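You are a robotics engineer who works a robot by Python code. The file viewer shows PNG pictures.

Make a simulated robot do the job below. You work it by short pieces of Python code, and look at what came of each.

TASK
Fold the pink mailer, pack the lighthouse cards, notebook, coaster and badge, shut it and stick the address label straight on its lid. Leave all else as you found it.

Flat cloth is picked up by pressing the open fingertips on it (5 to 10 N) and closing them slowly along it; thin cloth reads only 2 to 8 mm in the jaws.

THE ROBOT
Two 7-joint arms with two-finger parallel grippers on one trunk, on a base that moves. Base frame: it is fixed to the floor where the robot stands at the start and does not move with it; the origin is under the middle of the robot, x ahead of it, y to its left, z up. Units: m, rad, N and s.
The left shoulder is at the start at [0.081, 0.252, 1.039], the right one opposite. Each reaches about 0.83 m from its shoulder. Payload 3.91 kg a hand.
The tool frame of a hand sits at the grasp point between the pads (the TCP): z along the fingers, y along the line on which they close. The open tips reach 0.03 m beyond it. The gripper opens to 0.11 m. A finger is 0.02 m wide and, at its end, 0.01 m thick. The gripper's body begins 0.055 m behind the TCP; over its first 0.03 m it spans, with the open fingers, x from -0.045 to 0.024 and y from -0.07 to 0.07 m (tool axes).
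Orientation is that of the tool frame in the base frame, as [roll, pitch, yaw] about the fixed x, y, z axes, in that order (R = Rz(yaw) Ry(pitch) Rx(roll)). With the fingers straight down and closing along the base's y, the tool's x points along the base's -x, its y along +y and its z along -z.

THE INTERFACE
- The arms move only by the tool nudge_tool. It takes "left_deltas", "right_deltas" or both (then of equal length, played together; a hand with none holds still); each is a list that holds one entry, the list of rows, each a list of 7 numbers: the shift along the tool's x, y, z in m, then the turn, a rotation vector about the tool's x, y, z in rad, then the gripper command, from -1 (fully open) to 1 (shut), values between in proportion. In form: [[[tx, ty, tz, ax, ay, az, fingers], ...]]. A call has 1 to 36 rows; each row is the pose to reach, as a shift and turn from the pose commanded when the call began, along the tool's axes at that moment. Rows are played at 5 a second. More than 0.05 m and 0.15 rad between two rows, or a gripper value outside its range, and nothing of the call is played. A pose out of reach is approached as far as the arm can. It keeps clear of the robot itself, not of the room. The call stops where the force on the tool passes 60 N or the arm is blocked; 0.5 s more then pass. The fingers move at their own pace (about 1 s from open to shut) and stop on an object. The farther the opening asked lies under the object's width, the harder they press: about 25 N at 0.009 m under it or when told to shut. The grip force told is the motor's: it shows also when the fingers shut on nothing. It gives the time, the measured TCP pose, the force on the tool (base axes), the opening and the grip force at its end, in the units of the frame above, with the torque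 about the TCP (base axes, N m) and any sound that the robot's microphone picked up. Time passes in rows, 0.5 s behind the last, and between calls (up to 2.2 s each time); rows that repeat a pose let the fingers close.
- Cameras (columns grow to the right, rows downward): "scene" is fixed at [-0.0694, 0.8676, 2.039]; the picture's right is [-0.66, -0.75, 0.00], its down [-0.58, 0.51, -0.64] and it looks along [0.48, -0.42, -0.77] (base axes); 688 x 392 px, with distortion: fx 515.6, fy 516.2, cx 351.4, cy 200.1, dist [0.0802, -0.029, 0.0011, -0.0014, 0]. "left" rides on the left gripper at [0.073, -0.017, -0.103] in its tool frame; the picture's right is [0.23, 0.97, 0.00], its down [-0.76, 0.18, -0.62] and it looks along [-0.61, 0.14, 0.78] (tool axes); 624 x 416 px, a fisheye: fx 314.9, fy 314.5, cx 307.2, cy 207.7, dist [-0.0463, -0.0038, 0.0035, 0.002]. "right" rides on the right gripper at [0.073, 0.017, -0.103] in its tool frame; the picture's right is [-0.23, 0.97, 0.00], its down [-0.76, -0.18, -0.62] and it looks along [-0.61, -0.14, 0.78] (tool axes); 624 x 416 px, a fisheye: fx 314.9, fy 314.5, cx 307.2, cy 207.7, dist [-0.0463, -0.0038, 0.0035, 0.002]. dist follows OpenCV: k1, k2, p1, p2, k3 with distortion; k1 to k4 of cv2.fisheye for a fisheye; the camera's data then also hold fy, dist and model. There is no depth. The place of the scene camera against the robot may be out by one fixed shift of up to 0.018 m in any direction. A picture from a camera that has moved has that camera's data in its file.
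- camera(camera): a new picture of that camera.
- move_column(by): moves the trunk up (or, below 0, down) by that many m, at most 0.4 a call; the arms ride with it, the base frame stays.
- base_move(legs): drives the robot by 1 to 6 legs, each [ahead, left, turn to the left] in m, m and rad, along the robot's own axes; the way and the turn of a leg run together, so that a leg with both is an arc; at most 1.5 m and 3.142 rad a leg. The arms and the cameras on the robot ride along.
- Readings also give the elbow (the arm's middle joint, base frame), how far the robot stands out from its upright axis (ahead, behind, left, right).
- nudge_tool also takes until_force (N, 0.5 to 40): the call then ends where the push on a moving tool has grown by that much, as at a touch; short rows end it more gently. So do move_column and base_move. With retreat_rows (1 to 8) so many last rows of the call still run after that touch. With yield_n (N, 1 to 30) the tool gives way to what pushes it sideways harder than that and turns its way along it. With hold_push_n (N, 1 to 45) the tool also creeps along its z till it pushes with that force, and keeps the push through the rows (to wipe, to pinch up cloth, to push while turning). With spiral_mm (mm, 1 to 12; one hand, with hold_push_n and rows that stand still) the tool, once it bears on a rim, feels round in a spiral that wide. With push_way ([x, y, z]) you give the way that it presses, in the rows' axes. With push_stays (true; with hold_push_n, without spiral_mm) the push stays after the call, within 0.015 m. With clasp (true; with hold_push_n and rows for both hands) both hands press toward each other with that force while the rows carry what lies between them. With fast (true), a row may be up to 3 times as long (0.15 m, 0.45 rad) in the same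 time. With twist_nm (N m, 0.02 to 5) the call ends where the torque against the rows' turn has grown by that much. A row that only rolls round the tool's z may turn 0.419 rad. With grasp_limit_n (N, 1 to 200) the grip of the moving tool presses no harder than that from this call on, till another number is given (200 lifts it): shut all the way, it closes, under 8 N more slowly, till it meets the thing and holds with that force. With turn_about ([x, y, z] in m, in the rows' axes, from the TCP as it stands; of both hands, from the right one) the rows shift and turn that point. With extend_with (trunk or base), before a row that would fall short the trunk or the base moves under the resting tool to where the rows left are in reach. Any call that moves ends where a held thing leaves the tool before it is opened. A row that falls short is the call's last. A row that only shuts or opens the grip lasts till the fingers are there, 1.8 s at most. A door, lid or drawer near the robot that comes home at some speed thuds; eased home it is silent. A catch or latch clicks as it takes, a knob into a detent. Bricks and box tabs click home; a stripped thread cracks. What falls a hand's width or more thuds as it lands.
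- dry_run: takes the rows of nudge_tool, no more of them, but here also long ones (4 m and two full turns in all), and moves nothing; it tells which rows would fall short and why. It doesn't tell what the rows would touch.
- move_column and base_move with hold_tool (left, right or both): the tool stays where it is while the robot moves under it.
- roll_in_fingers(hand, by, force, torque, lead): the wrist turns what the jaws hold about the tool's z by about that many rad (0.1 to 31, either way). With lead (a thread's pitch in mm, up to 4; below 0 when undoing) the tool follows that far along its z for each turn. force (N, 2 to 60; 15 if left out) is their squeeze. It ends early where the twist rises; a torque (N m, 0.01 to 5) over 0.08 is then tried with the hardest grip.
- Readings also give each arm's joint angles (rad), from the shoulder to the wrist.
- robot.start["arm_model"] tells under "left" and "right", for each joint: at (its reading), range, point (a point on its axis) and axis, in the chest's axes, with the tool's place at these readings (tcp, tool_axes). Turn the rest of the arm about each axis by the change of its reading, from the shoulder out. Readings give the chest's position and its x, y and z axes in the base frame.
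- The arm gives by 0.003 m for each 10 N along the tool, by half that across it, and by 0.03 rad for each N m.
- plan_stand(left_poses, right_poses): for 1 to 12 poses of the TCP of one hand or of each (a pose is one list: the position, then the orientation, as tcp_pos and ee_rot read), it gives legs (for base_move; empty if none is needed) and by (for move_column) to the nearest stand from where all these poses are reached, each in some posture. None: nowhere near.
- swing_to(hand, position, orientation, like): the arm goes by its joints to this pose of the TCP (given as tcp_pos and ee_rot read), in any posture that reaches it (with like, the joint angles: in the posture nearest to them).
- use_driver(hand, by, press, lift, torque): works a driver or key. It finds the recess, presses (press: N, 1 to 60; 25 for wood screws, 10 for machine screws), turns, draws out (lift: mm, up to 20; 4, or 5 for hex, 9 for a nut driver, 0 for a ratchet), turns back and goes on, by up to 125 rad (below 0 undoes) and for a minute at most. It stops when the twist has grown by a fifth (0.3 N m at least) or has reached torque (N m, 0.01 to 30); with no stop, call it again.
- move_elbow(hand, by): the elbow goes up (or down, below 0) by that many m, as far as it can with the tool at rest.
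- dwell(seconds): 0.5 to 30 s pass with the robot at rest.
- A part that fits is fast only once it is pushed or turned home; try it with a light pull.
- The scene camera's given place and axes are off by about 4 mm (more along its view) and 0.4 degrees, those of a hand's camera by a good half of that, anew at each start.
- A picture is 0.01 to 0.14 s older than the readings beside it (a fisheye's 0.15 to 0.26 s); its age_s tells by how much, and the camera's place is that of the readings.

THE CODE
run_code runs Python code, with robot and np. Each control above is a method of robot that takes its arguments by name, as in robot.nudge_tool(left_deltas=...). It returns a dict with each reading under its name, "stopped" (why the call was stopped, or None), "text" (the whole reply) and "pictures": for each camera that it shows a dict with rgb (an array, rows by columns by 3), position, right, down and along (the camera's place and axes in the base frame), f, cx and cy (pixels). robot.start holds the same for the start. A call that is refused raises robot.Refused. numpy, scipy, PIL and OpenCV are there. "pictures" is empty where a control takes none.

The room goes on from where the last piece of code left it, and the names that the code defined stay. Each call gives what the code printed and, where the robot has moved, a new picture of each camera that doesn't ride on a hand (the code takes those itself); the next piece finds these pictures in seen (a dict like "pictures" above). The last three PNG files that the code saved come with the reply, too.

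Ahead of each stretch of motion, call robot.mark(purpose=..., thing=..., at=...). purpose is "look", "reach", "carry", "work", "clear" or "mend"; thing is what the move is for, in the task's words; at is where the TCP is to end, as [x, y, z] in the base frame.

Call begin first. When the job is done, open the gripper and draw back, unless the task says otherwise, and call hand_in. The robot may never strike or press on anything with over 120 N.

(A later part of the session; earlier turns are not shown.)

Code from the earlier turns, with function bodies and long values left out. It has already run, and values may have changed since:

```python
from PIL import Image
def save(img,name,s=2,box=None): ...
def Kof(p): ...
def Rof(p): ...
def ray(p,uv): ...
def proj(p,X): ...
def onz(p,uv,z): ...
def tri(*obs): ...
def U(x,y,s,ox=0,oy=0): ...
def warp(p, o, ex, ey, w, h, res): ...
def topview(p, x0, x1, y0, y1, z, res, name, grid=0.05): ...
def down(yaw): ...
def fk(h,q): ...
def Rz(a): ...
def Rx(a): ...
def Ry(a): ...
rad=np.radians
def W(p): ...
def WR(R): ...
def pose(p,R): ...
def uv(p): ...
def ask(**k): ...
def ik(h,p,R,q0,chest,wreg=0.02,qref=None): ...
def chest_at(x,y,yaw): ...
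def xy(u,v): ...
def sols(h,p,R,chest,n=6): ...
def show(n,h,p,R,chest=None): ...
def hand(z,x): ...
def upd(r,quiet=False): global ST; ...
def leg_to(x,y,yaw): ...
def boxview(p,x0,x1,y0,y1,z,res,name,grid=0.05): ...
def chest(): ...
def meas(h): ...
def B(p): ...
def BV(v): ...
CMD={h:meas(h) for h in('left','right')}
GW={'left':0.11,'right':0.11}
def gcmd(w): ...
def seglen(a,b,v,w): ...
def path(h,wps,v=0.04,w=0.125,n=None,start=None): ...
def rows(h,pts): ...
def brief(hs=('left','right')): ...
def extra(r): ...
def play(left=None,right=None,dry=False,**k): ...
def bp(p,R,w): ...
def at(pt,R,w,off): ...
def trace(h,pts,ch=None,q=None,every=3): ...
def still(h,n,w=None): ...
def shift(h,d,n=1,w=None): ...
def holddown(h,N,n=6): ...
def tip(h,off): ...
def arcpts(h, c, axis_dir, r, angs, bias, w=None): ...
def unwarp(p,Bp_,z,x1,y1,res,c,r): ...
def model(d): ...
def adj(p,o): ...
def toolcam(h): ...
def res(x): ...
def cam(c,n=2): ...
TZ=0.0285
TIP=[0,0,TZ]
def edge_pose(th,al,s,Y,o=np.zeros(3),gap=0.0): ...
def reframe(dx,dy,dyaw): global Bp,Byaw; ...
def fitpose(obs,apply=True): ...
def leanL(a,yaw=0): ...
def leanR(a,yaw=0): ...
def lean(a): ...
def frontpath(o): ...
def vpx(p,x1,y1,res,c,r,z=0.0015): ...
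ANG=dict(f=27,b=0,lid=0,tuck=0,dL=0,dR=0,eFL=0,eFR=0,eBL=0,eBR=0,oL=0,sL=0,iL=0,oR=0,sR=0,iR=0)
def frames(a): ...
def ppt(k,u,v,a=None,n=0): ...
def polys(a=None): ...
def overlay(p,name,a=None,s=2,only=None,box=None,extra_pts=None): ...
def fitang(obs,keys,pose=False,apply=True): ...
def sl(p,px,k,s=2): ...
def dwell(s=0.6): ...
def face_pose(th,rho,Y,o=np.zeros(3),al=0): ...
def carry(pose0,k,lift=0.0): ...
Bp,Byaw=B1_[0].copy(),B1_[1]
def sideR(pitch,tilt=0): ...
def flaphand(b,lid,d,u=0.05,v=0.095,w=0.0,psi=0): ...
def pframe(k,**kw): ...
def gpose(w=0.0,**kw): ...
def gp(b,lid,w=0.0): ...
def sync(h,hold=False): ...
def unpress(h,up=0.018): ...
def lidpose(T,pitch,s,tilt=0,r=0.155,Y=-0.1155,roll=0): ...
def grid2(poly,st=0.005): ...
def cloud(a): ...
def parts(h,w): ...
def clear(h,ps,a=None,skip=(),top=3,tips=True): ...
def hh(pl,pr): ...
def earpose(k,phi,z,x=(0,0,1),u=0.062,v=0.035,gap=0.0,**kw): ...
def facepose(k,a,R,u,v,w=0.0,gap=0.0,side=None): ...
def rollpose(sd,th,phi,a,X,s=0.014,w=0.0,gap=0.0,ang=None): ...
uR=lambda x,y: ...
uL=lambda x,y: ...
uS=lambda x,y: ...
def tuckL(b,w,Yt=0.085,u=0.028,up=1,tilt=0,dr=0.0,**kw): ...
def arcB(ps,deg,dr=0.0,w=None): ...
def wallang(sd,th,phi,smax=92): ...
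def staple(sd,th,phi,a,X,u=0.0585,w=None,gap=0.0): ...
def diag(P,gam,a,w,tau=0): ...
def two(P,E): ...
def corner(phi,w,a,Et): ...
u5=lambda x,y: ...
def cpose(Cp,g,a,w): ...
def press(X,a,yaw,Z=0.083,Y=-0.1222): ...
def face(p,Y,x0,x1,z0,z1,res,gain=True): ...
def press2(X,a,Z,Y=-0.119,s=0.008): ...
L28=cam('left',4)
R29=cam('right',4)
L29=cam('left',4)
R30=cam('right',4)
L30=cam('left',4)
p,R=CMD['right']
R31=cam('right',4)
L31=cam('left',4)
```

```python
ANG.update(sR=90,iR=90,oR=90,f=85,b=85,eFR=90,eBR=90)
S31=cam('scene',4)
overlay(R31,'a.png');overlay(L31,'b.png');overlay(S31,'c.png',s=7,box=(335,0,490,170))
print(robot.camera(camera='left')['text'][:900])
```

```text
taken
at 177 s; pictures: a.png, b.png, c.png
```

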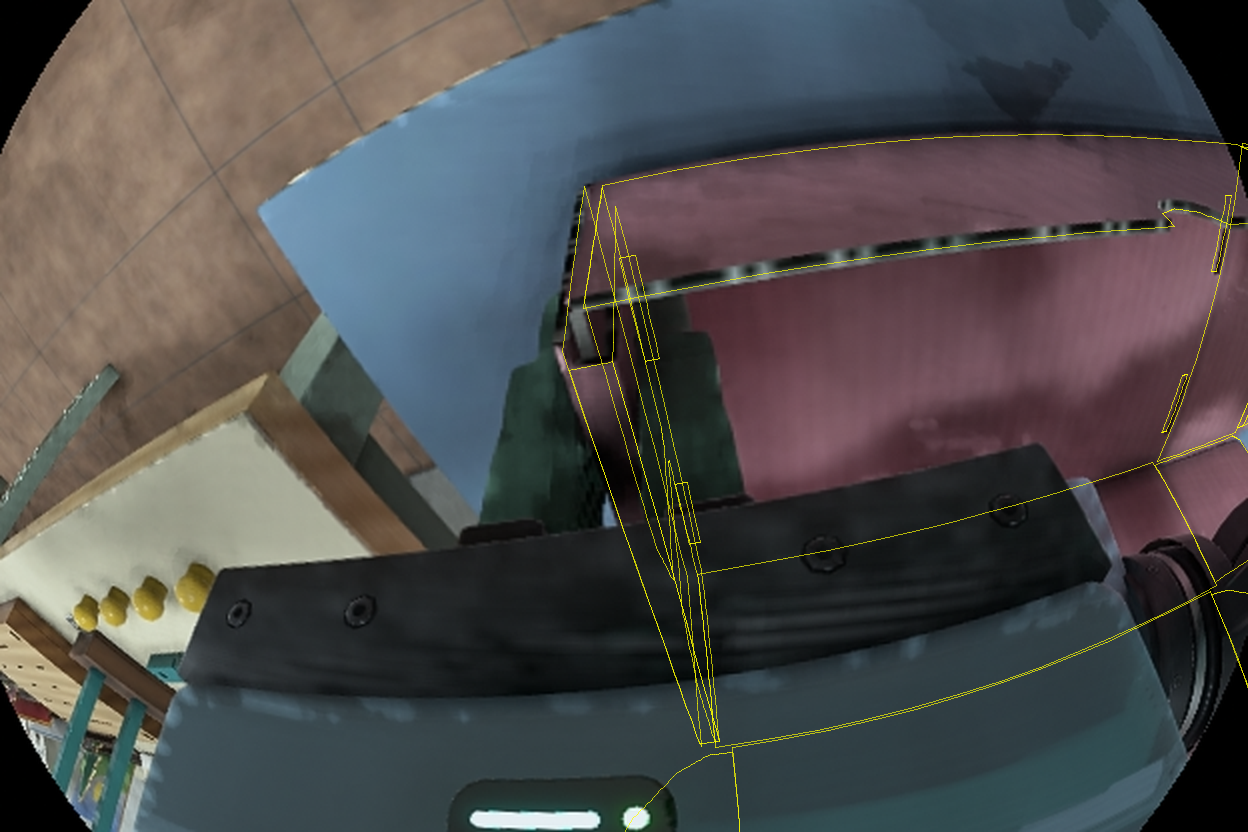

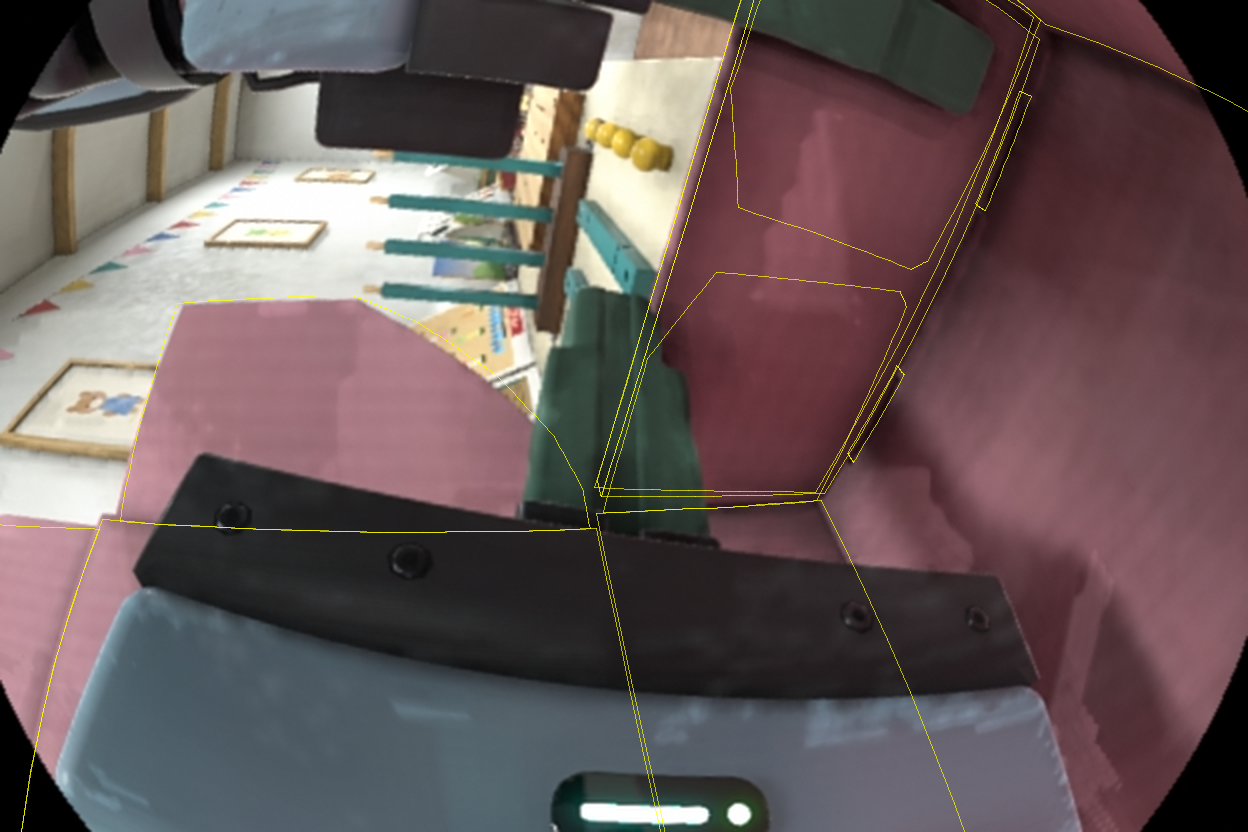

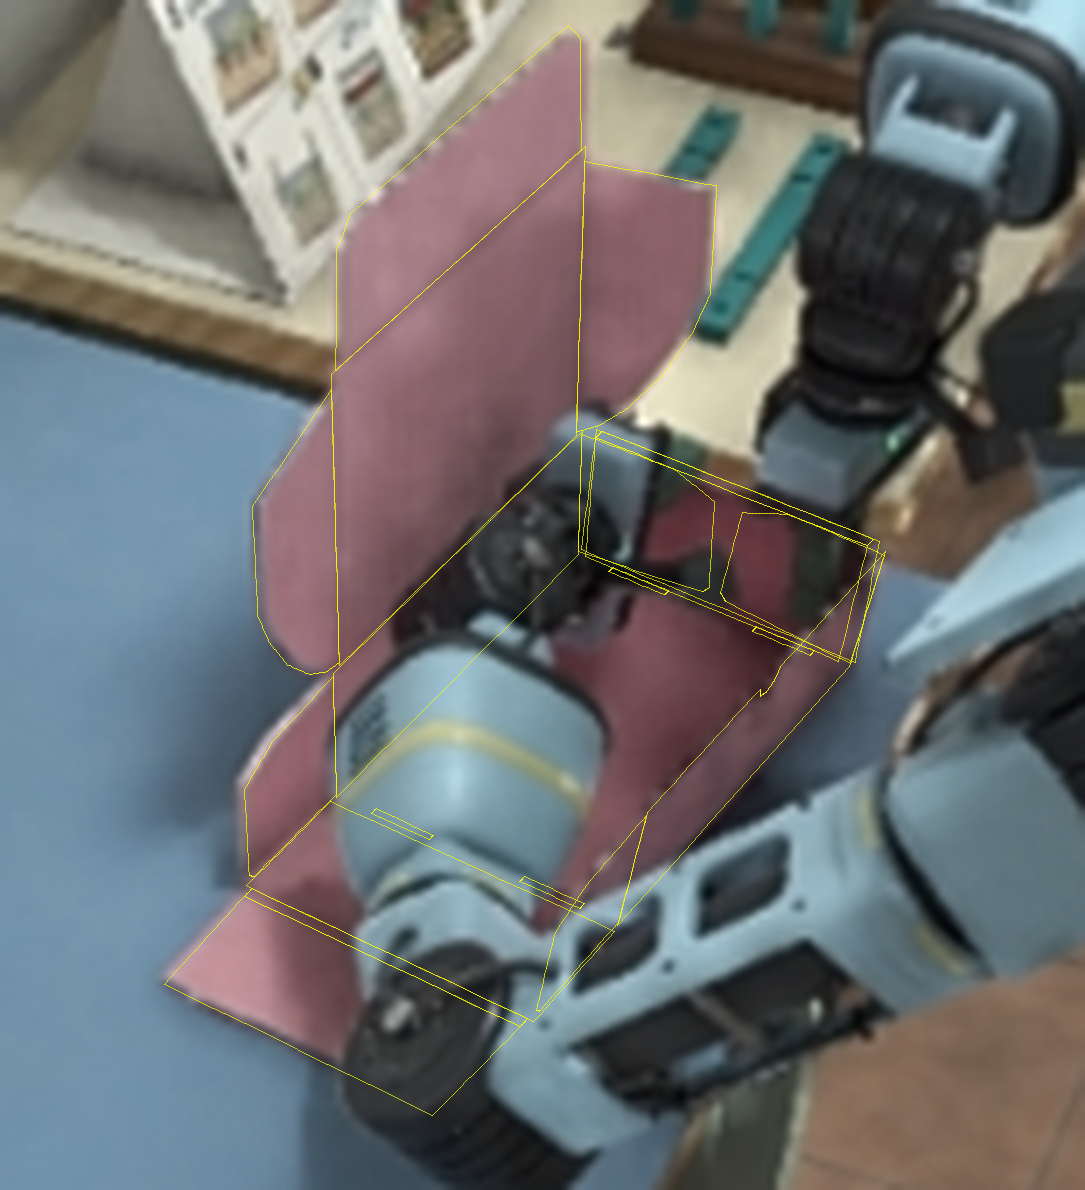

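```python
reframe(0,-0.001,0)
def earL(k,phi,a,yaw,u=0.062,v=0.042,gap=0.0):
    A=dict(ANG);A[k]=phi;return facepose(k,A,leanL(a,yaw),u,v,gap=gap),A
sync('left');sync('right')
U0=unpress('left',0.016)
s,_=earL('eBL',0,55,0,gap=0.007)
tp=lambda p,a,yaw=0,w=0.0:at(p,leanL(a,yaw),w,TIP)
PA=U0+path('left',[tp([0.02,-0.05,0.122],72),tp([0.015,0.10,0.125],60),tp([0.05,0.208,0.095],55),tp([0.106,0.212,0.068],55),s],start=U0[-1],v=0.042)
print(len(PA),[clear('left',p,top=1) for p in PA[2:]])
KE=[(0,55,0),(20,55,0),(45,55,0),(70,55,4),(95,55,10),(115,55,16),(130,55,21),(140,55,25),(150,55,28),(160,55,31)]
for k in KE:
    p,A=earL('eBL',*k);print(k,B(p[0]),clear('left',p,A,tips=False,top=2))
q=trace('left',PA);trace('left',[earL('eBL',*k)[0] for k in KE],q=q)
```

```text
13 ['wrist/lid 17', 'wrist/dL 21', 'wrist/dL 27', 'body/dL 34', 'body/dL 37', 'body/dL 33', 'body/dL 27', 'body/dL 44', 'tip+/eBL 28', 'tip+/eBL 14', 'fin-/eBL 6']
(0, 55, 0) [0.0984 0.2068 0.0584] fin-/eBL -1 fin+/eBL 0
(20, 55, 0) [0.0774 0.2074 0.0602] fin-/eBL 3 fin+/eBL 7
(45, 55, 0) [0.0515 0.1971 0.0625] fin-/eBL 8 fin+/eBL 15
(70, 55, 4) [0.0305 0.1751 0.0642] fin-/eBL 11 fin+/eBL 19
(95, 55, 10) [0.0207 0.1459 0.0648] fin-/eBL 12 fin+/eBL 21
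(115, 55, 16) [0.0214 0.1243 0.0646] fin-/eBL 12 fin+/eBL 21
(130, 55, 21) [0.0257 0.11   0.064 ] fin-/eBL 12 fin+/eBL 20
(140, 55, 25) [0.0303 0.1011 0.0635] fin-/eBL 12 fin+/eBL 20
(150, 55, 28) [0.0365 0.0934 0.0628] fin-/eBL 12 fin+/eBL 18
(160, 55, 31) [0.0439 0.0868 0.0621] fin-/eBL 11 body/lid 15
   0 [ 1.18  0.36 -1.13  1.67 -1.33  0.55 -2.6 ] err 0.0000 elbowB [-0.13  0.35  0.11]
   3 [ 1.3   0.61 -1.15  1.9  -1.38  0.62 -2.36] err 0.0000 elbowB [-0.13  0.43  0.16]
   6 [ 1.32  0.93 -1.07  2.04 -1.24  0.8  -2.42] err 0.0000 elbowB [-0.18  0.51  0.21]
   9 [ 1.28  1.1  -0.99  1.84 -1.03  1.03 -2.74] err 0.0000 elbowB [-0.22  0.54  0.24]
   12 [ 1.31  0.88 -1.03  1.52 -1.09  1.09 -2.87] err 0.0000 elbowB [-0.17  0.5   0.2 ]
   0 [ 1.29  0.9  -1.03  1.55 -1.09  1.07 -2.86] err 0.0001 elbowB [-0.17  0.5   0.2 ]
   3 [ 1.21  1.03 -1.08  1.91 -1.22  0.83 -2.62] err 0.0001 elbowB [-0.21  0.53  0.21]
   6 [ 1.25  0.96 -1.21  2.11 -1.92  0.58 -1.78] err 0.0001 elbowB [-0.19  0.52  0.2 ]
   9 [ 1.17  0.85 -1.14  2.12 -2.3   0.68 -1.39] err 0.0000 elbowB [-0.19  0.49  0.17]
at 177 s; pictures: none, as the robot has not moved
```

```python
PRr=shift('right',[0,0.0005,0.005],2)
robot.mark(purpose='reach',thing='pink mailer: back-left ear',at=list(map(float,s[0])))
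play(left=PA,right=PRr)
KE[0]=(0,55,0)
wp=[earL('eBL',*k)[0] for k in KE[1:7]]
robot.mark(purpose='work',thing='pink mailer: fold the back-left ear in',at=list(map(float,earL('eBL',140,55,25)[0][0])))
play(left=path('left',wp,v=0.017))
play(left=[earL('eBL',*k)[0] for k in((135,55,23),(140,55,25),(145,55,26.5),(150,55,28),(155,55,29.5),(160,55,31))],until_force=2.5);brief(['right'])
L32=cam('left');R32=cam('right');ANG['eBL']=140;overlay(L32,'a.png');overlay(R32,'b.png')
```

```text
>> left joints allow a turn about the tool's z of: [0.175, -6.283]
  >> right joints allow a turn about the tool's z of: [4.712, -1.396]
t 180.4 stopped None
left tcpB [0.1041 0.2109 0.0685] zB [-0.008 -0.79  -0.612] F_B [ 0.3  0.4 -0.5] T_B [ 0.   -0.02  0.01] w 0.0 gf 19.8 q [ 1.34  0.9  -1.04  1.55 -1.13  1.11 -2.8 ] elb z 1.0093 err mm [0. 0. 0.]
right tcpB [-0.0594 -0.1211  0.0566] zB [ 0.01  -0.004 -1.   ] F_B [-5.  -3.7 22.7] T_B [-0.16 -0.21 -0.06] w 0.0089 gf 24.2 q [ 2.02  0.61 -1.89  2.22 -1.79  1.32 -1.52] elb z 1.1312 err mm [-0.1 -1.2  4.6]
  >> left joints allow a turn about the tool's z of: [2.443, -5.411]
t 182.9 stopped None
left tcpB [0.0294 0.1087 0.063 ] zB [ 0.292 -0.764 -0.575] F_B [-0.9  0.5  0.3] T_B [-0.04 -0.02 -0.01] w 0.0 gf 19.6 q [ 1.22  0.95 -1.18  2.11 -1.92  0.6  -1.78] elb z 0.9961 err mm [ 3.7 -1.3 -1. ]
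  >> left joints allow a turn about the tool's z of: [2.443, -4.887]
t 184.6 stopped None
left tcpB [0.0449 0.0856 0.0597] zB [ 0.427 -0.701 -0.571] F_B [-0.9  1.4  0.8] T_B [ 0.01 -0.02  0.02] w 0.0 gf 19.1 q [ 1.15  0.84 -1.11  2.12 -2.31  0.69 -1.4 ] elb z 0.9644 err mm [ 1.  -1.2 -2.4]
right tcpB [-0.0599 -0.1211  0.0576] zB [ 0.008 -0.004 -1.   ] F_B [-3.9 -3.6 23.6] T_B [-0.13  0.01  0.09] w 0.0089 gf 23.2 q [ 2.02  0.61 -1.89  2.22 -1.79  1.32 -1.52] elb z 1.1298 err mm [-0.6 -1.2  5.6]
at 185 s; pictures: scene, a.png, b.png
```

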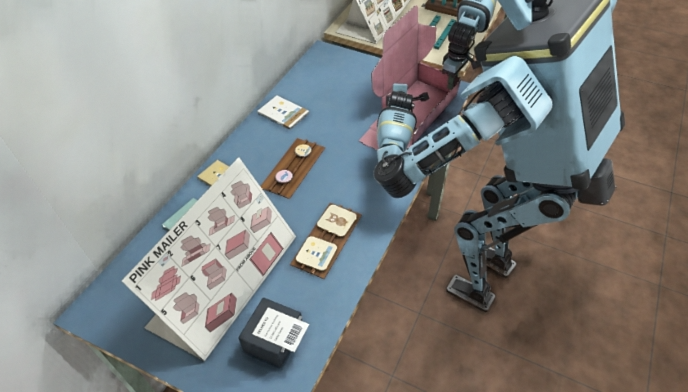

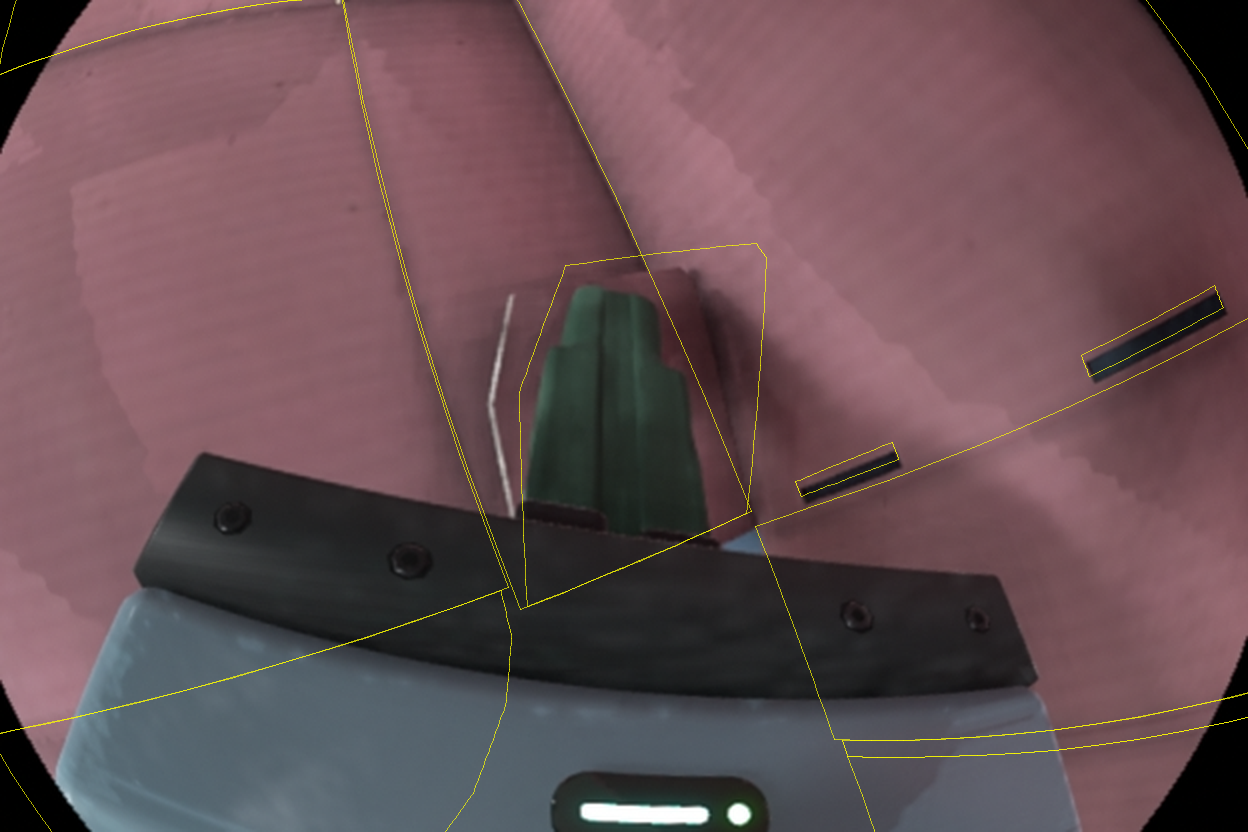

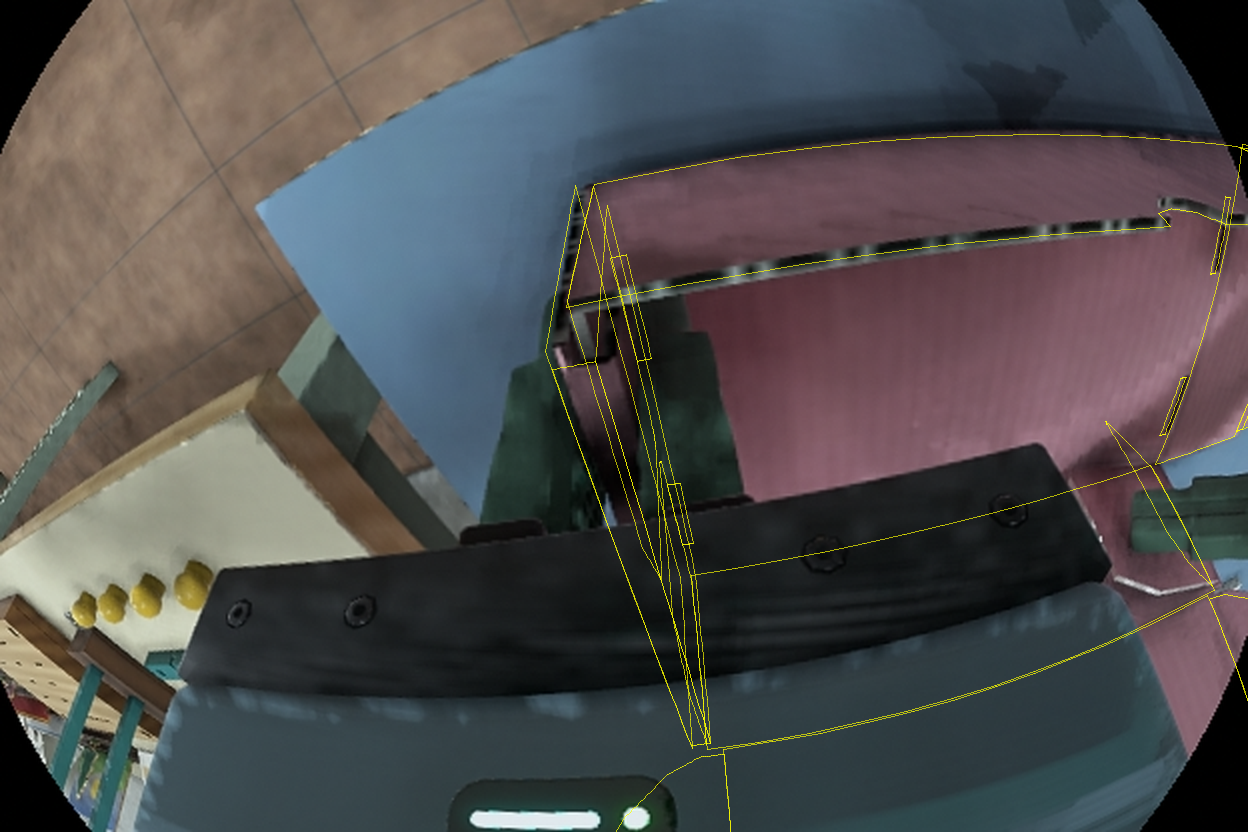

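```python
reframe(0,0.0012,0)
fitang([(L32,U(512,295,2),'eBL',0.0805,0.0595),(L32,U(490,405,2),'eBL',0.056,0.0715),(L32,U(686,268,2),'eBL',0.0805,0.006)],['eBL'])
ANG['eBL']=82
sF,_=earL('eFL',0,55,0,gap=0.006)
wp=[earL('eBL',*k)[0] for k in((135,55,23),(105,55,13),(78,55,5))]+[tp([-0.02,0.195,0.065],55),tp([-0.07,0.222,0.072],55),tp([-0.106,0.212,0.06],55),sF]
PA=path('left',wp,v=0.03)
KF=[(20,55,0),(45,55,0),(70,55,-2),(95,55,-5),(120,55,-9),(140,55,-13),(152,55,-16),(161,55,-18)]
PB=path('left',[earL('eFL',*k)[0] for k in KF],start=sF,v=0.017)
print(len(PA),len(PB),[clear('left',p,top=1) for p in PA[4:]])
for k in KF:
    p,A=earL('eFL',*k);print(k,clear('left',p,A,tips=False,top=2))
q=trace('left',PA);trace('left',PB,q=q)
```

```text
pose mm,deg [0.   0.01 0.  ] {'eBL': np.float64(163.6)} res px [-3.5 -8.4 -3.9 -9.6 -4.5 -7. ]
11 11 ['tip-/eBL 29', 'tip-/eBL 51', 'tip+/eFL 44', 'tip-/eFL 27', 'tip-/eFL 20', 'tip-/eFL 9', 'fin-/eFL 5']
(20, 55, 0) fin-/eFL 3 fin+/eFL 7
(45, 55, 0) fin-/eFL 8 fin+/eFL 15
(70, 55, -2) fin-/eFL 11 fin+/eFL 20
(95, 55, -5) fin-/eFL 12 fin+/eFL 21
(120, 55, -9) fin-/eFL 12 fin+/eFL 20
(140, 55, -13) fin-/eFL 11 body/eBL 17
(152, 55, -16) body/eBL 7 fin-/eFL 10
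(161, 55, -18) body/eBL 1 fin-/eFL 9
   0 [ 1.22  0.94 -1.18  2.13 -2.06  0.6  -1.63] err 0.0001 elbowB [-0.19  0.51  0.19]
   3 [ 1.31  1.07 -1.21  1.94 -1.19  0.75 -2.61] err 0.0000 elbowB [-0.21  0.53  0.23]
   6 [ 1.21  1.31 -1.14  2.08 -0.99  0.81 -2.84] err 0.0000 elbowB [-0.27  0.57  0.27]
   9 [ 1.09  1.49 -1.19  2.28 -0.98  0.66 -2.94] err 0.0000 elbowB [-0.31  0.59  0.3 ]
   10 [ 1.09  1.39 -1.22  2.28 -1.11  0.62 -2.83] err 0.0000 elbowB [-0.29  0.58  0.28]
   0 [ 1.11  1.36 -1.2   2.23 -1.09  0.66 -2.83] err 0.0000 elbowB [-0.28  0.58  0.27]
   3 [ 1.2   1.23 -1.19  2.11 -1.13  0.74 -2.74] err 0.0000 elbowB [-0.25  0.56  0.25]
   6 [ 1.28  1.06 -1.21  2.04 -1.2   0.81 -2.65] err 0.0000 elbowB [-0.21  0.53  0.22]
   9 [ 1.32  0.91 -1.25  2.01 -1.24  0.9  -2.66] err 0.0000 elbowB [-0.17  0.5   0.2 ]
   10 [ 1.33  0.88 -1.26  2.01 -1.24  0.93 -2.67] err 0.0000 elbowB [-0.17  0.5   0.2 ]
at 185 s; pictures: none, as the robot has not moved
```

```python
KF=[(20,55,0),(45,55,0),(70,55,0),(95,55,-1),(120,55,-3),(140,55,-5),(152,55,-6),(160,55,-7)]
print([clear('left',*earL('eFL',*k),tips=False,top=2) for k in KF[-2:]])
robot.mark(purpose='reach',thing='pink mailer: front-left ear',at=list(map(float,sF[0])))
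play(left=PA)
L33=cam('left');overlay(L33,'a.png')
PB=path('left',[earL('eFL',*k)[0] for k in KF],v=0.017)
robot.mark(purpose='work',thing='pink mailer: fold the front-left ear in',at=list(map(float,PB[-1][0])))
play(left=PB);brief(['right'])
L34=cam('left');R34=cam('right');ANG['eFL']=160;overlay(L34,'b.png');overlay(R34,'c.png')
```

```text
['fin-/eFL 8 fin+/eFL 13', 'fin-/eFL 7 fin+/eFL 10']
  >> left joints allow a turn about the tool's z of: [0.175, -5.934]
  >> stops so far: 1, the hardest at 67 N
  >> stopped in row 11 (left hand): the force on the tool passed its limit at 67 N (the readings are from after the stop); the commanded pose is now the measured one
t 187.5 stopped stopped in row 11 (left hand): the force on the tool passed its limit at 67 N (the readings are from after the stop); the commanded pose is now the measured one
left tcpB [-0.0971  0.2185  0.0766] zB [ 0.03  -0.818 -0.574] F_B [-1.3  1.5  8.9] T_B [-0.29 -0.1  -0.01] w 0.0029 gf 6.3 q [ 1.04  1.44 -1.12  2.29 -1.06  0.63 -2.85] elb z 1.0958 err mm [-0.2  1.   1.9]
  >> left joints allow a turn about the tool's z of: [0.524, -6.283]
  >> stops so far: 1, the hardest at 67 N
t 191.0 stopped None
left tcpB [-0.0524  0.0933  0.0615] zB [-0.098 -0.813 -0.575] F_B [ 1.4 -0.   0.6] T_B [ 0.01 -0.    0.05] w 0.0001 gf 0.1 q [ 1.24  0.96 -1.23  2.13 -1.42  0.78 -2.44] elb z 0.9986 err mm [-0.3  2.9 -0.7]
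right tcpB [-0.0557 -0.1287  0.0565] zB [ 0.007 -0.007 -1.   ] F_B [-0.   0.2  1.7] T_B [0.11 0.09 0.09] w 0.0089 gf 24.0 q [ 2.02  0.63 -1.9   2.22 -1.79  1.32 -1.55] elb z 1.1347 err mm [ 3.6 -7.6  4.5]
at 191 s; hardest force stop 67 N; pictures: scene, a.png, b.png, c.png
```

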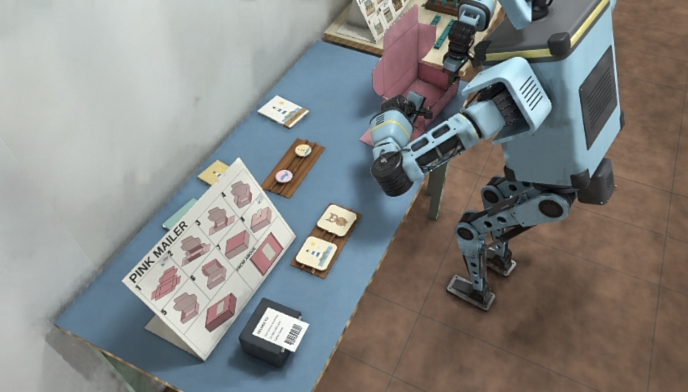

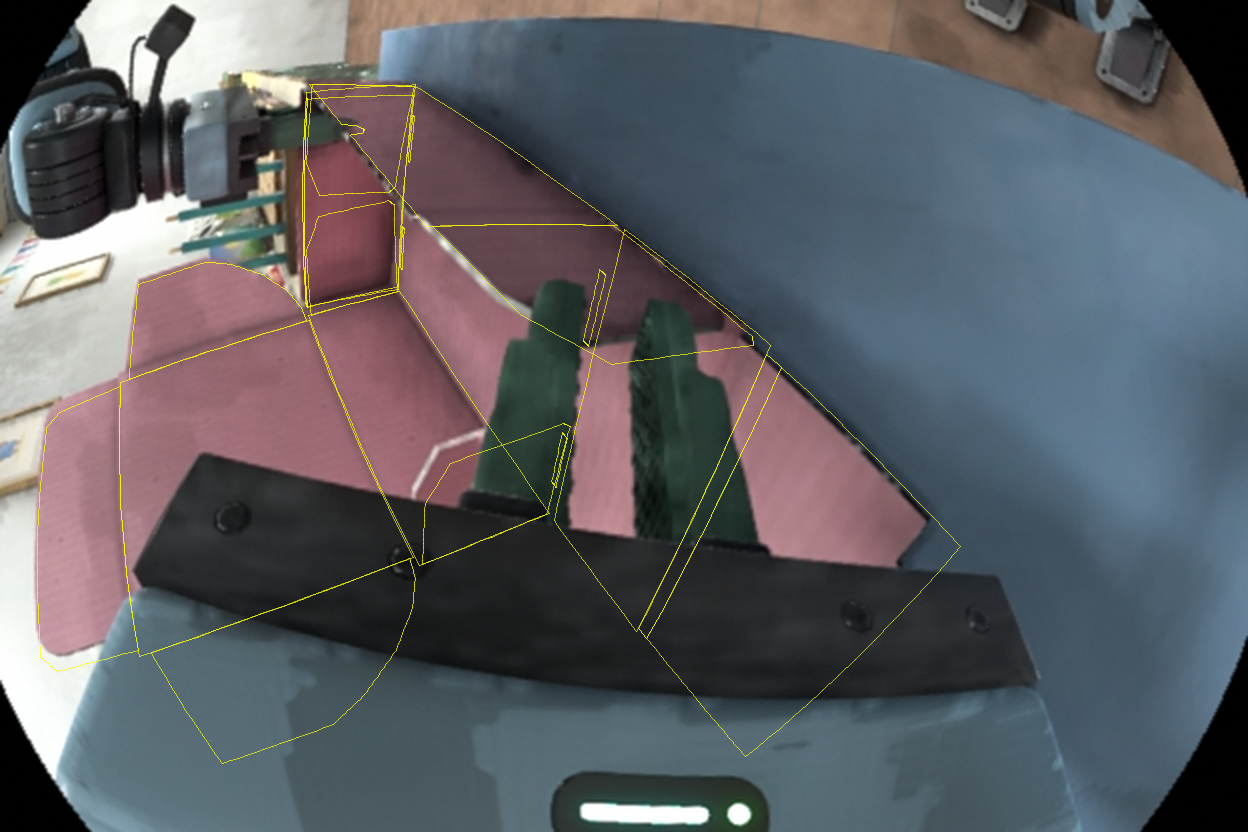

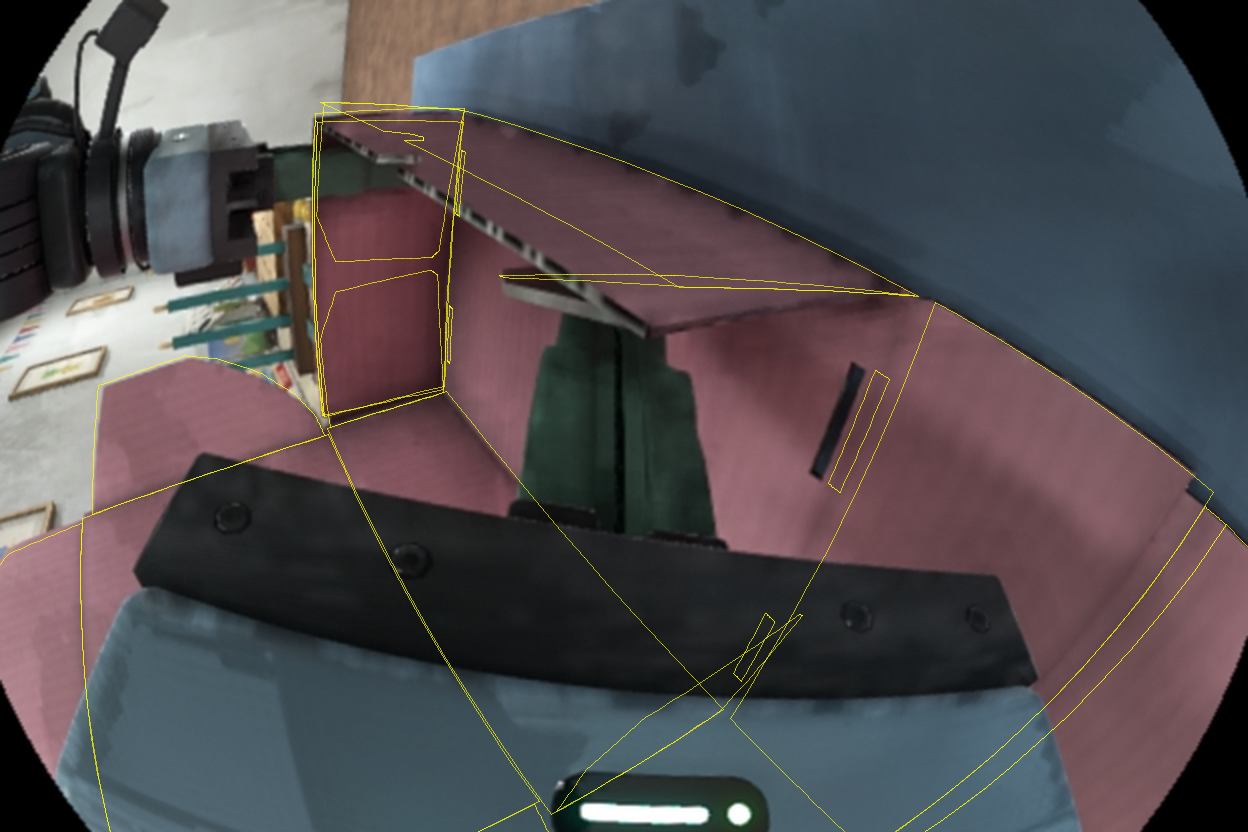

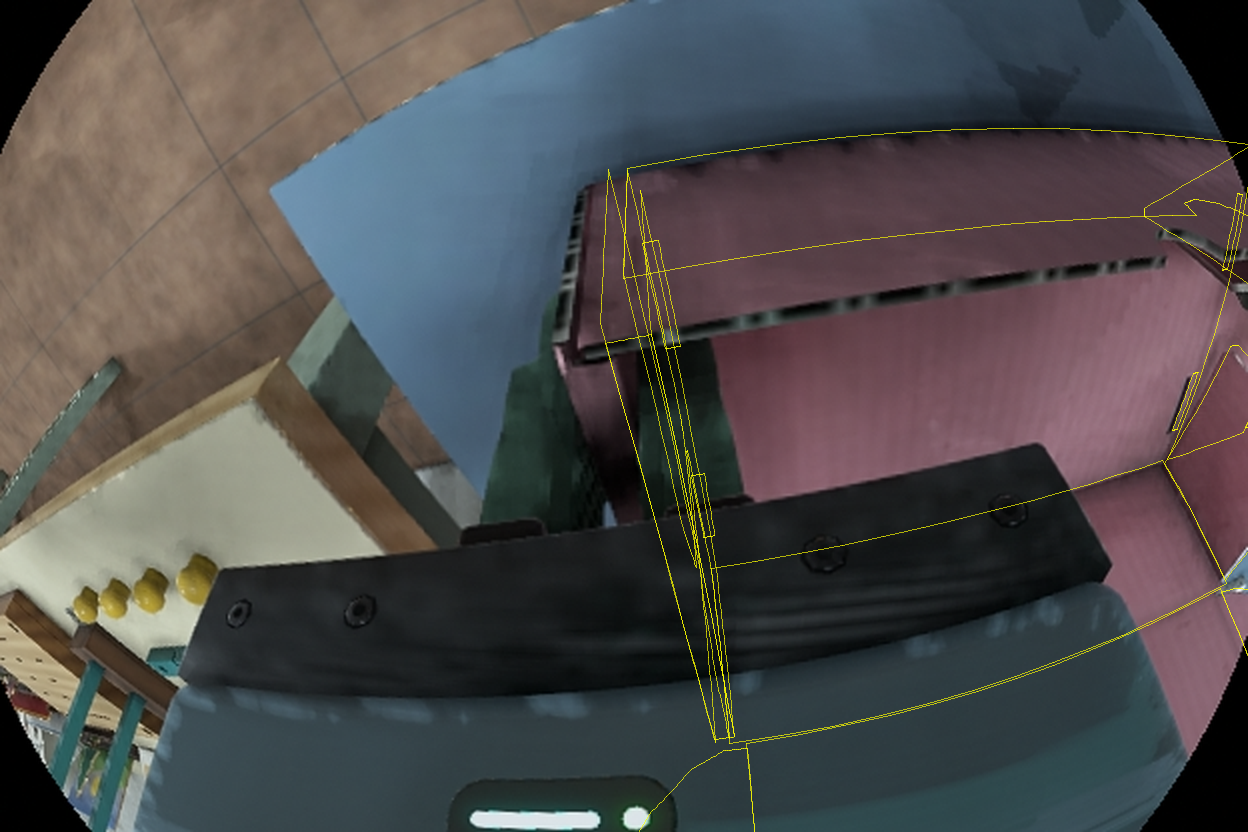

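```python
ANG.update(f=90,eFL=163)
fitang([sl(L34,(838,421),'FL'),(L34,U(648,333,2),'f',0.077,0.1215),(L34,U(1192,482,2),'oL',0.0777,-0.084),(L34,U(445,391,2),None,0.0832,-0.1185),sl(R34,(1181,404),'BL'),(R34,U(586,187,2),'oR',0,-0.084),(R34,U(584,358,2),'f',0.077,-0.1215),(R34,U(1165,262,2),'f',0.077,-0.0105),(L34,U(503,285,2),'eFL',0.056,0.0715)],['f','eFL'],pose=True)
fitang([(L33,U(437,449,2),'eBL',0.056,0.0715),(L33,U(483,433,2),'eBL',0.0805,0.0595)],['eBL'])
overlay(L34,'b.png');overlay(R34,'c.png');print(B(meas('right')[0]))
```

```text
pose mm,deg [ 1.81 -6.06  0.41] {'f': np.float64(91.3), 'eFL': np.float64(164.6)} res px [-0.1  1.6 -7.3 -1.2 -0.3 -2.8 -0.1  1.4 -1.6  0.9 -0.1 -1.2  6.  -2.6  2.7  1.6 -4.9  0.3]
pose mm,deg [-0. -0.  0.] {'eBL': np.float64(87.9)} res px [-10.9  18.9 -23.    3.8]
[-0.0584 -0.1222  0.0565]
at 191 s; pictures: b.png, c.png
```

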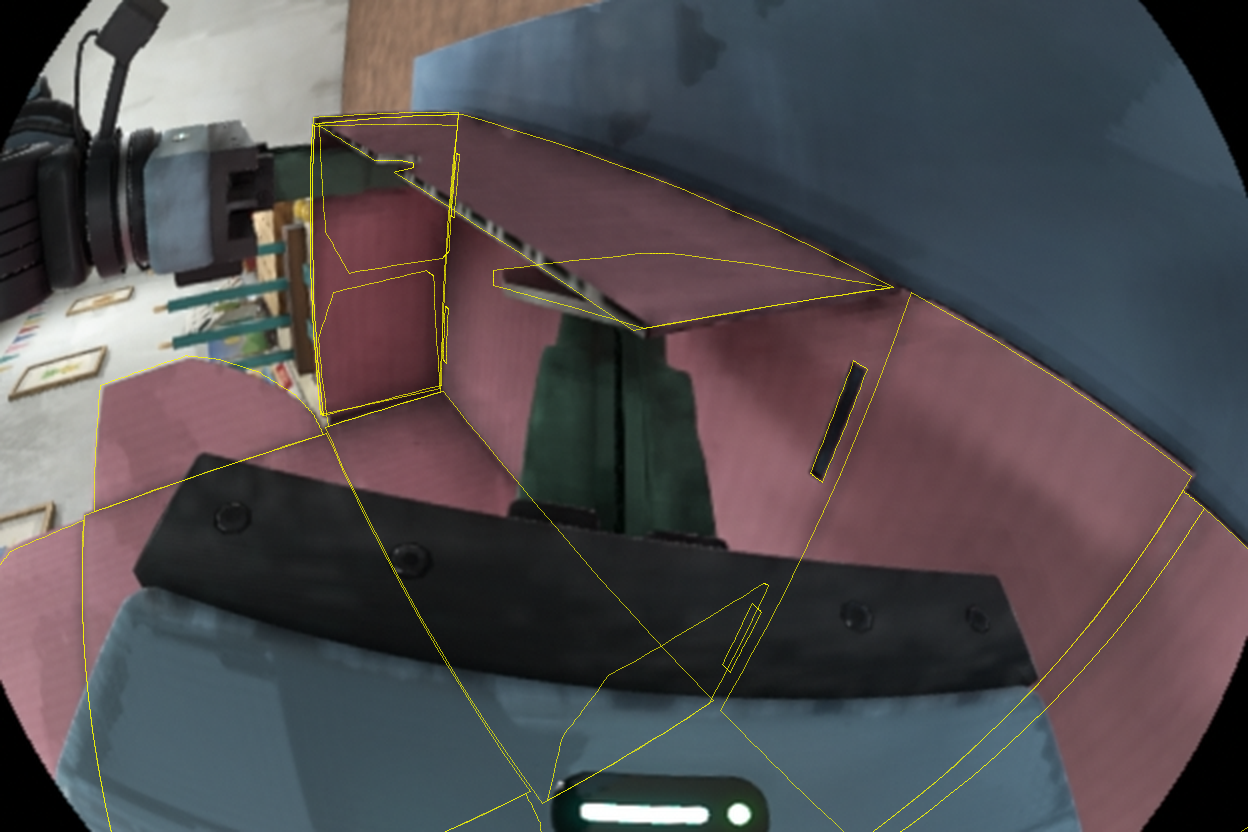

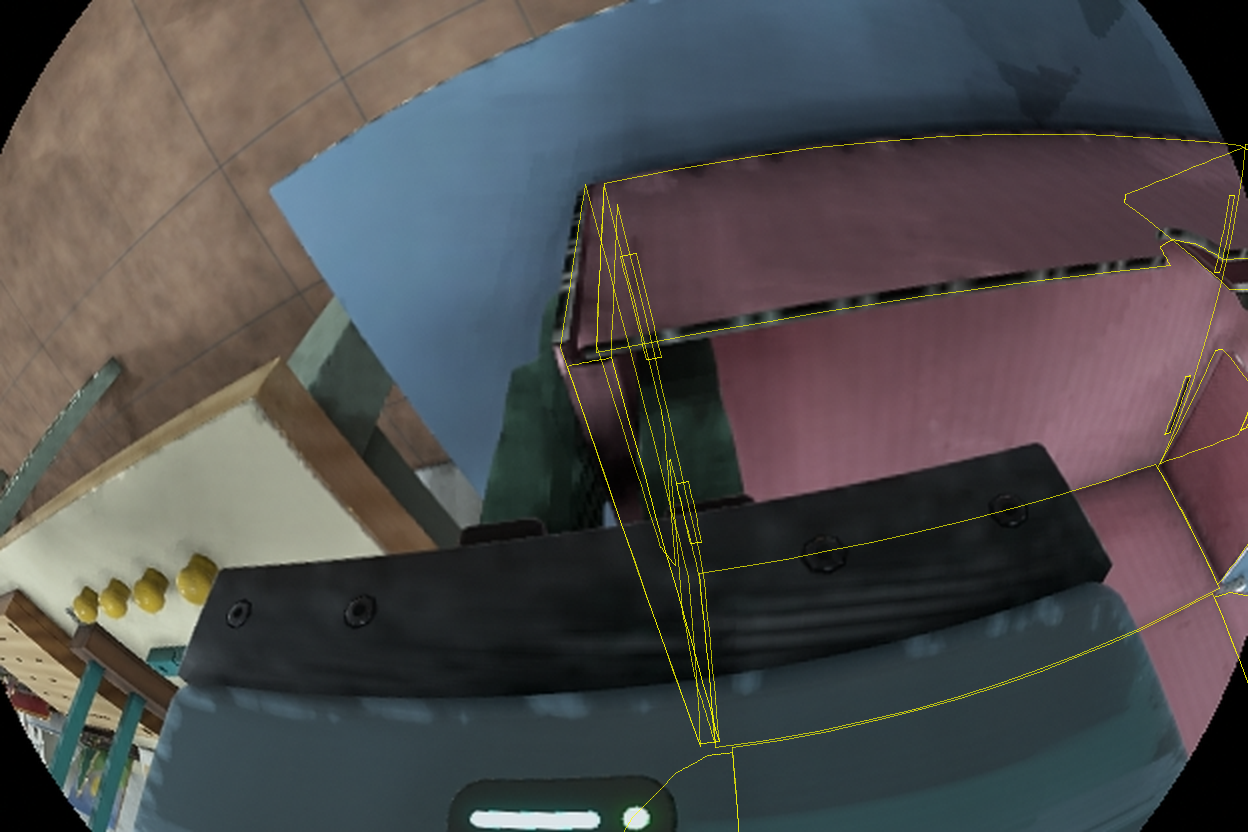

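```python
def go(**k):
    r=play(**k)
    if r['stopped'] and not k.get('until_force'): raise RuntimeError('stopped: '+r['stopped'])
    return r
def tiltR(ps,deg,dz=0.0):
    c=np.array([0,-0.1272,0]);Q=Rx(rad(deg));return (W(c+Q@(B(ps[0])-c)+[0,0,dz]),WR(Q@Rz(-Byaw)@ps[1]),ps[2])
ANG.update(eFL=85,eBL=87,f=86)
sync('left');sync('right');GW['left']=0.0
Rflat=(CMD['right'][0].copy(),CMD['right'][1].copy(),0.0)
XL=-0.045
pre0=at([XL,0.2865+0.016,0.05],leanL(30),0.0,[0,-0.0095,TZ-0.014])
wp=[earL('eFL',*k)[0] for k in((140,55,-5),(112,55,-2),(84,55,0))]+[tp([-0.028,0.19,0.068],50),tp([XL,0.27,0.085],38),tp([XL,0.306,0.068],31),pre0]
PA=path('left',wp,v=0.024);n=len(PA)
PRr=[Rflat]*(n-7)+[tiltR(Rflat,5.5*t,-0.001*t) for t in(0.08,0.25,0.48,0.72,0.9,1,1)]
print(n);[print(B(p[0]+p[1]@TIP),end=' ') for p in PA]
q=trace('left',PA)
K=[(0,0,30),(5,7,28),(9,19,20),(13,35,10),(18,55,5),(28,68,5),(45,70,5),(65,66,8),(88,70,8)]
def wallang(sd,th,phi): return dict(ANG,**{'o'+sd:th,'s'+sd:phi*0.6,'i'+sd:phi*0.4})
trace('left',[rollpose('L',*k,XL)[0] for k in K],q=q,every=1)
play(left=PA,right=PRr,dry=True)
```

```text
12
[-0.0354  0.0845  0.0467] [-0.0252  0.1075  0.0473] [-0.0252  0.1313  0.0473] [-0.0259  0.1542  0.0514] [-0.0268  0.1764  0.0624] [-0.0293  0.1991  0.0706] [-0.0349  0.2227  0.0776] [-0.0412  0.2465  0.0833] [-0.045  0.27   0.085] [-0.0452  0.2983  0.076 ] [-0.045   0.306   0.0597] [-0.045   0.3037  0.0331]    0 [ 1.25  0.96 -1.2   2.09 -1.4   0.77 -2.45] err 0.0000 elbowB [-0.19  0.52  0.2 ]
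   3 [ 1.2   1.15 -1.14  2.1  -1.26  0.78 -2.58] err 0.0000 elbowB [-0.23  0.56  0.23]
   6 [ 1.26  1.33 -1.1   2.16 -1.21  0.92 -2.58] err 0.0000 elbowB [-0.26  0.58  0.28]
   9 [ 1.29  1.47 -1.08  2.16 -1.26  1.06 -2.6 ] err 0.0000 elbowB [-0.29  0.59  0.31]
   11 [ 1.25  1.43 -1.14  2.13 -1.39  1.02 -2.58] err 0.0000 elbowB [-0.29  0.59  0.3 ]
   0 [ 1.18  1.34 -1.2   2.08 -1.5   0.94 -2.57] err 0.0000 elbowB [-0.27  0.58  0.27]
   1 [ 1.23  1.36 -1.17  2.14 -1.52  1.   -2.49] err 0.0000 elbowB [-0.27  0.58  0.28]
   2 [ 1.33  1.31 -1.15  2.23 -1.64  1.19 -2.28] err 0.0000 elbowB [-0.25  0.58  0.28]
   3 [ 1.44  1.19 -1.14  2.3  -1.73  1.46 -2.06] err 0.0000 elbowB [-0.22  0.56  0.27]
   4 [ 1.53  1.03 -1.15  2.32 -1.73  1.65 -1.89] err 0.0001 elbowB [-0.17  0.53  0.26]
   5 [ 1.58  0.91 -1.15  2.32 -1.7   1.71 -1.78] err 0.0000 elbowB [-0.14  0.51  0.26]
   6 [ 1.63  0.78 -1.15  2.29 -1.69  1.76 -1.68] err 0.0000 elbowB [-0.11  0.48  0.26]
   7 [ 1.64  0.68 -1.16  2.26 -1.7   1.74 -1.62] err 0.0000 elbowB [-0.09  0.45  0.25]
   8 [ 1.63  0.53 -1.22  2.19 -1.78  1.74 -1.55] err 0.0000 elbowB [-0.07  0.4   0.24]
12 rows: every row is in reach
at 191 s; pictures: scene
```

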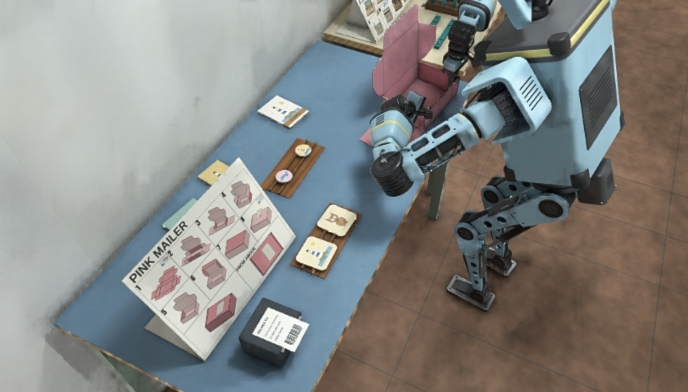

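```python
robot.mark(purpose='reach',thing='pink mailer: end of the left side wall',at=list(map(float,pre0[0])))
go(left=PA,right=PRr)
L35=cam('left');R35=cam('right');S35=cam('scene')
save(L35['rgb'],'a.png');save(R35['rgb'],'b.png');save(S35['rgb'],'c.png',7,(335,0,490,170))
```

```text
>> left joints allow a turn about the tool's z of: [0.349, -5.585]
  >> right joints allow a turn about the tool's z of: [4.712, -1.396]
  >> stops so far: 1, the hardest at 67 N
t 194.6 stopped None
left tcpB [-0.0437  0.3189  0.0566] zB [ 0.002 -0.5   -0.866] F_B [0.7 0.7 0.4] T_B [0.03 0.01 0.  ] w 0.0001 gf 0.0 q [ 1.21  1.42 -1.1   2.13 -1.4   1.03 -2.59] elb z 1.0974 err mm [ 1.3  1.  -1.2]
right tcpB [-0.0583 -0.126   0.0572] zB [ 0.007  0.08  -0.997] F_B [-1.3 -1.7  6.6] T_B [-0.17 -0.08  0.05] w 0.0089 gf 23.3 q [ 2.    0.71 -1.88  2.24 -1.8   1.25 -1.6 ] elb z 1.1271 err mm [0.1 1.7 2. ]
at 195 s; pictures: scene, a.png, b.png, c.png
```

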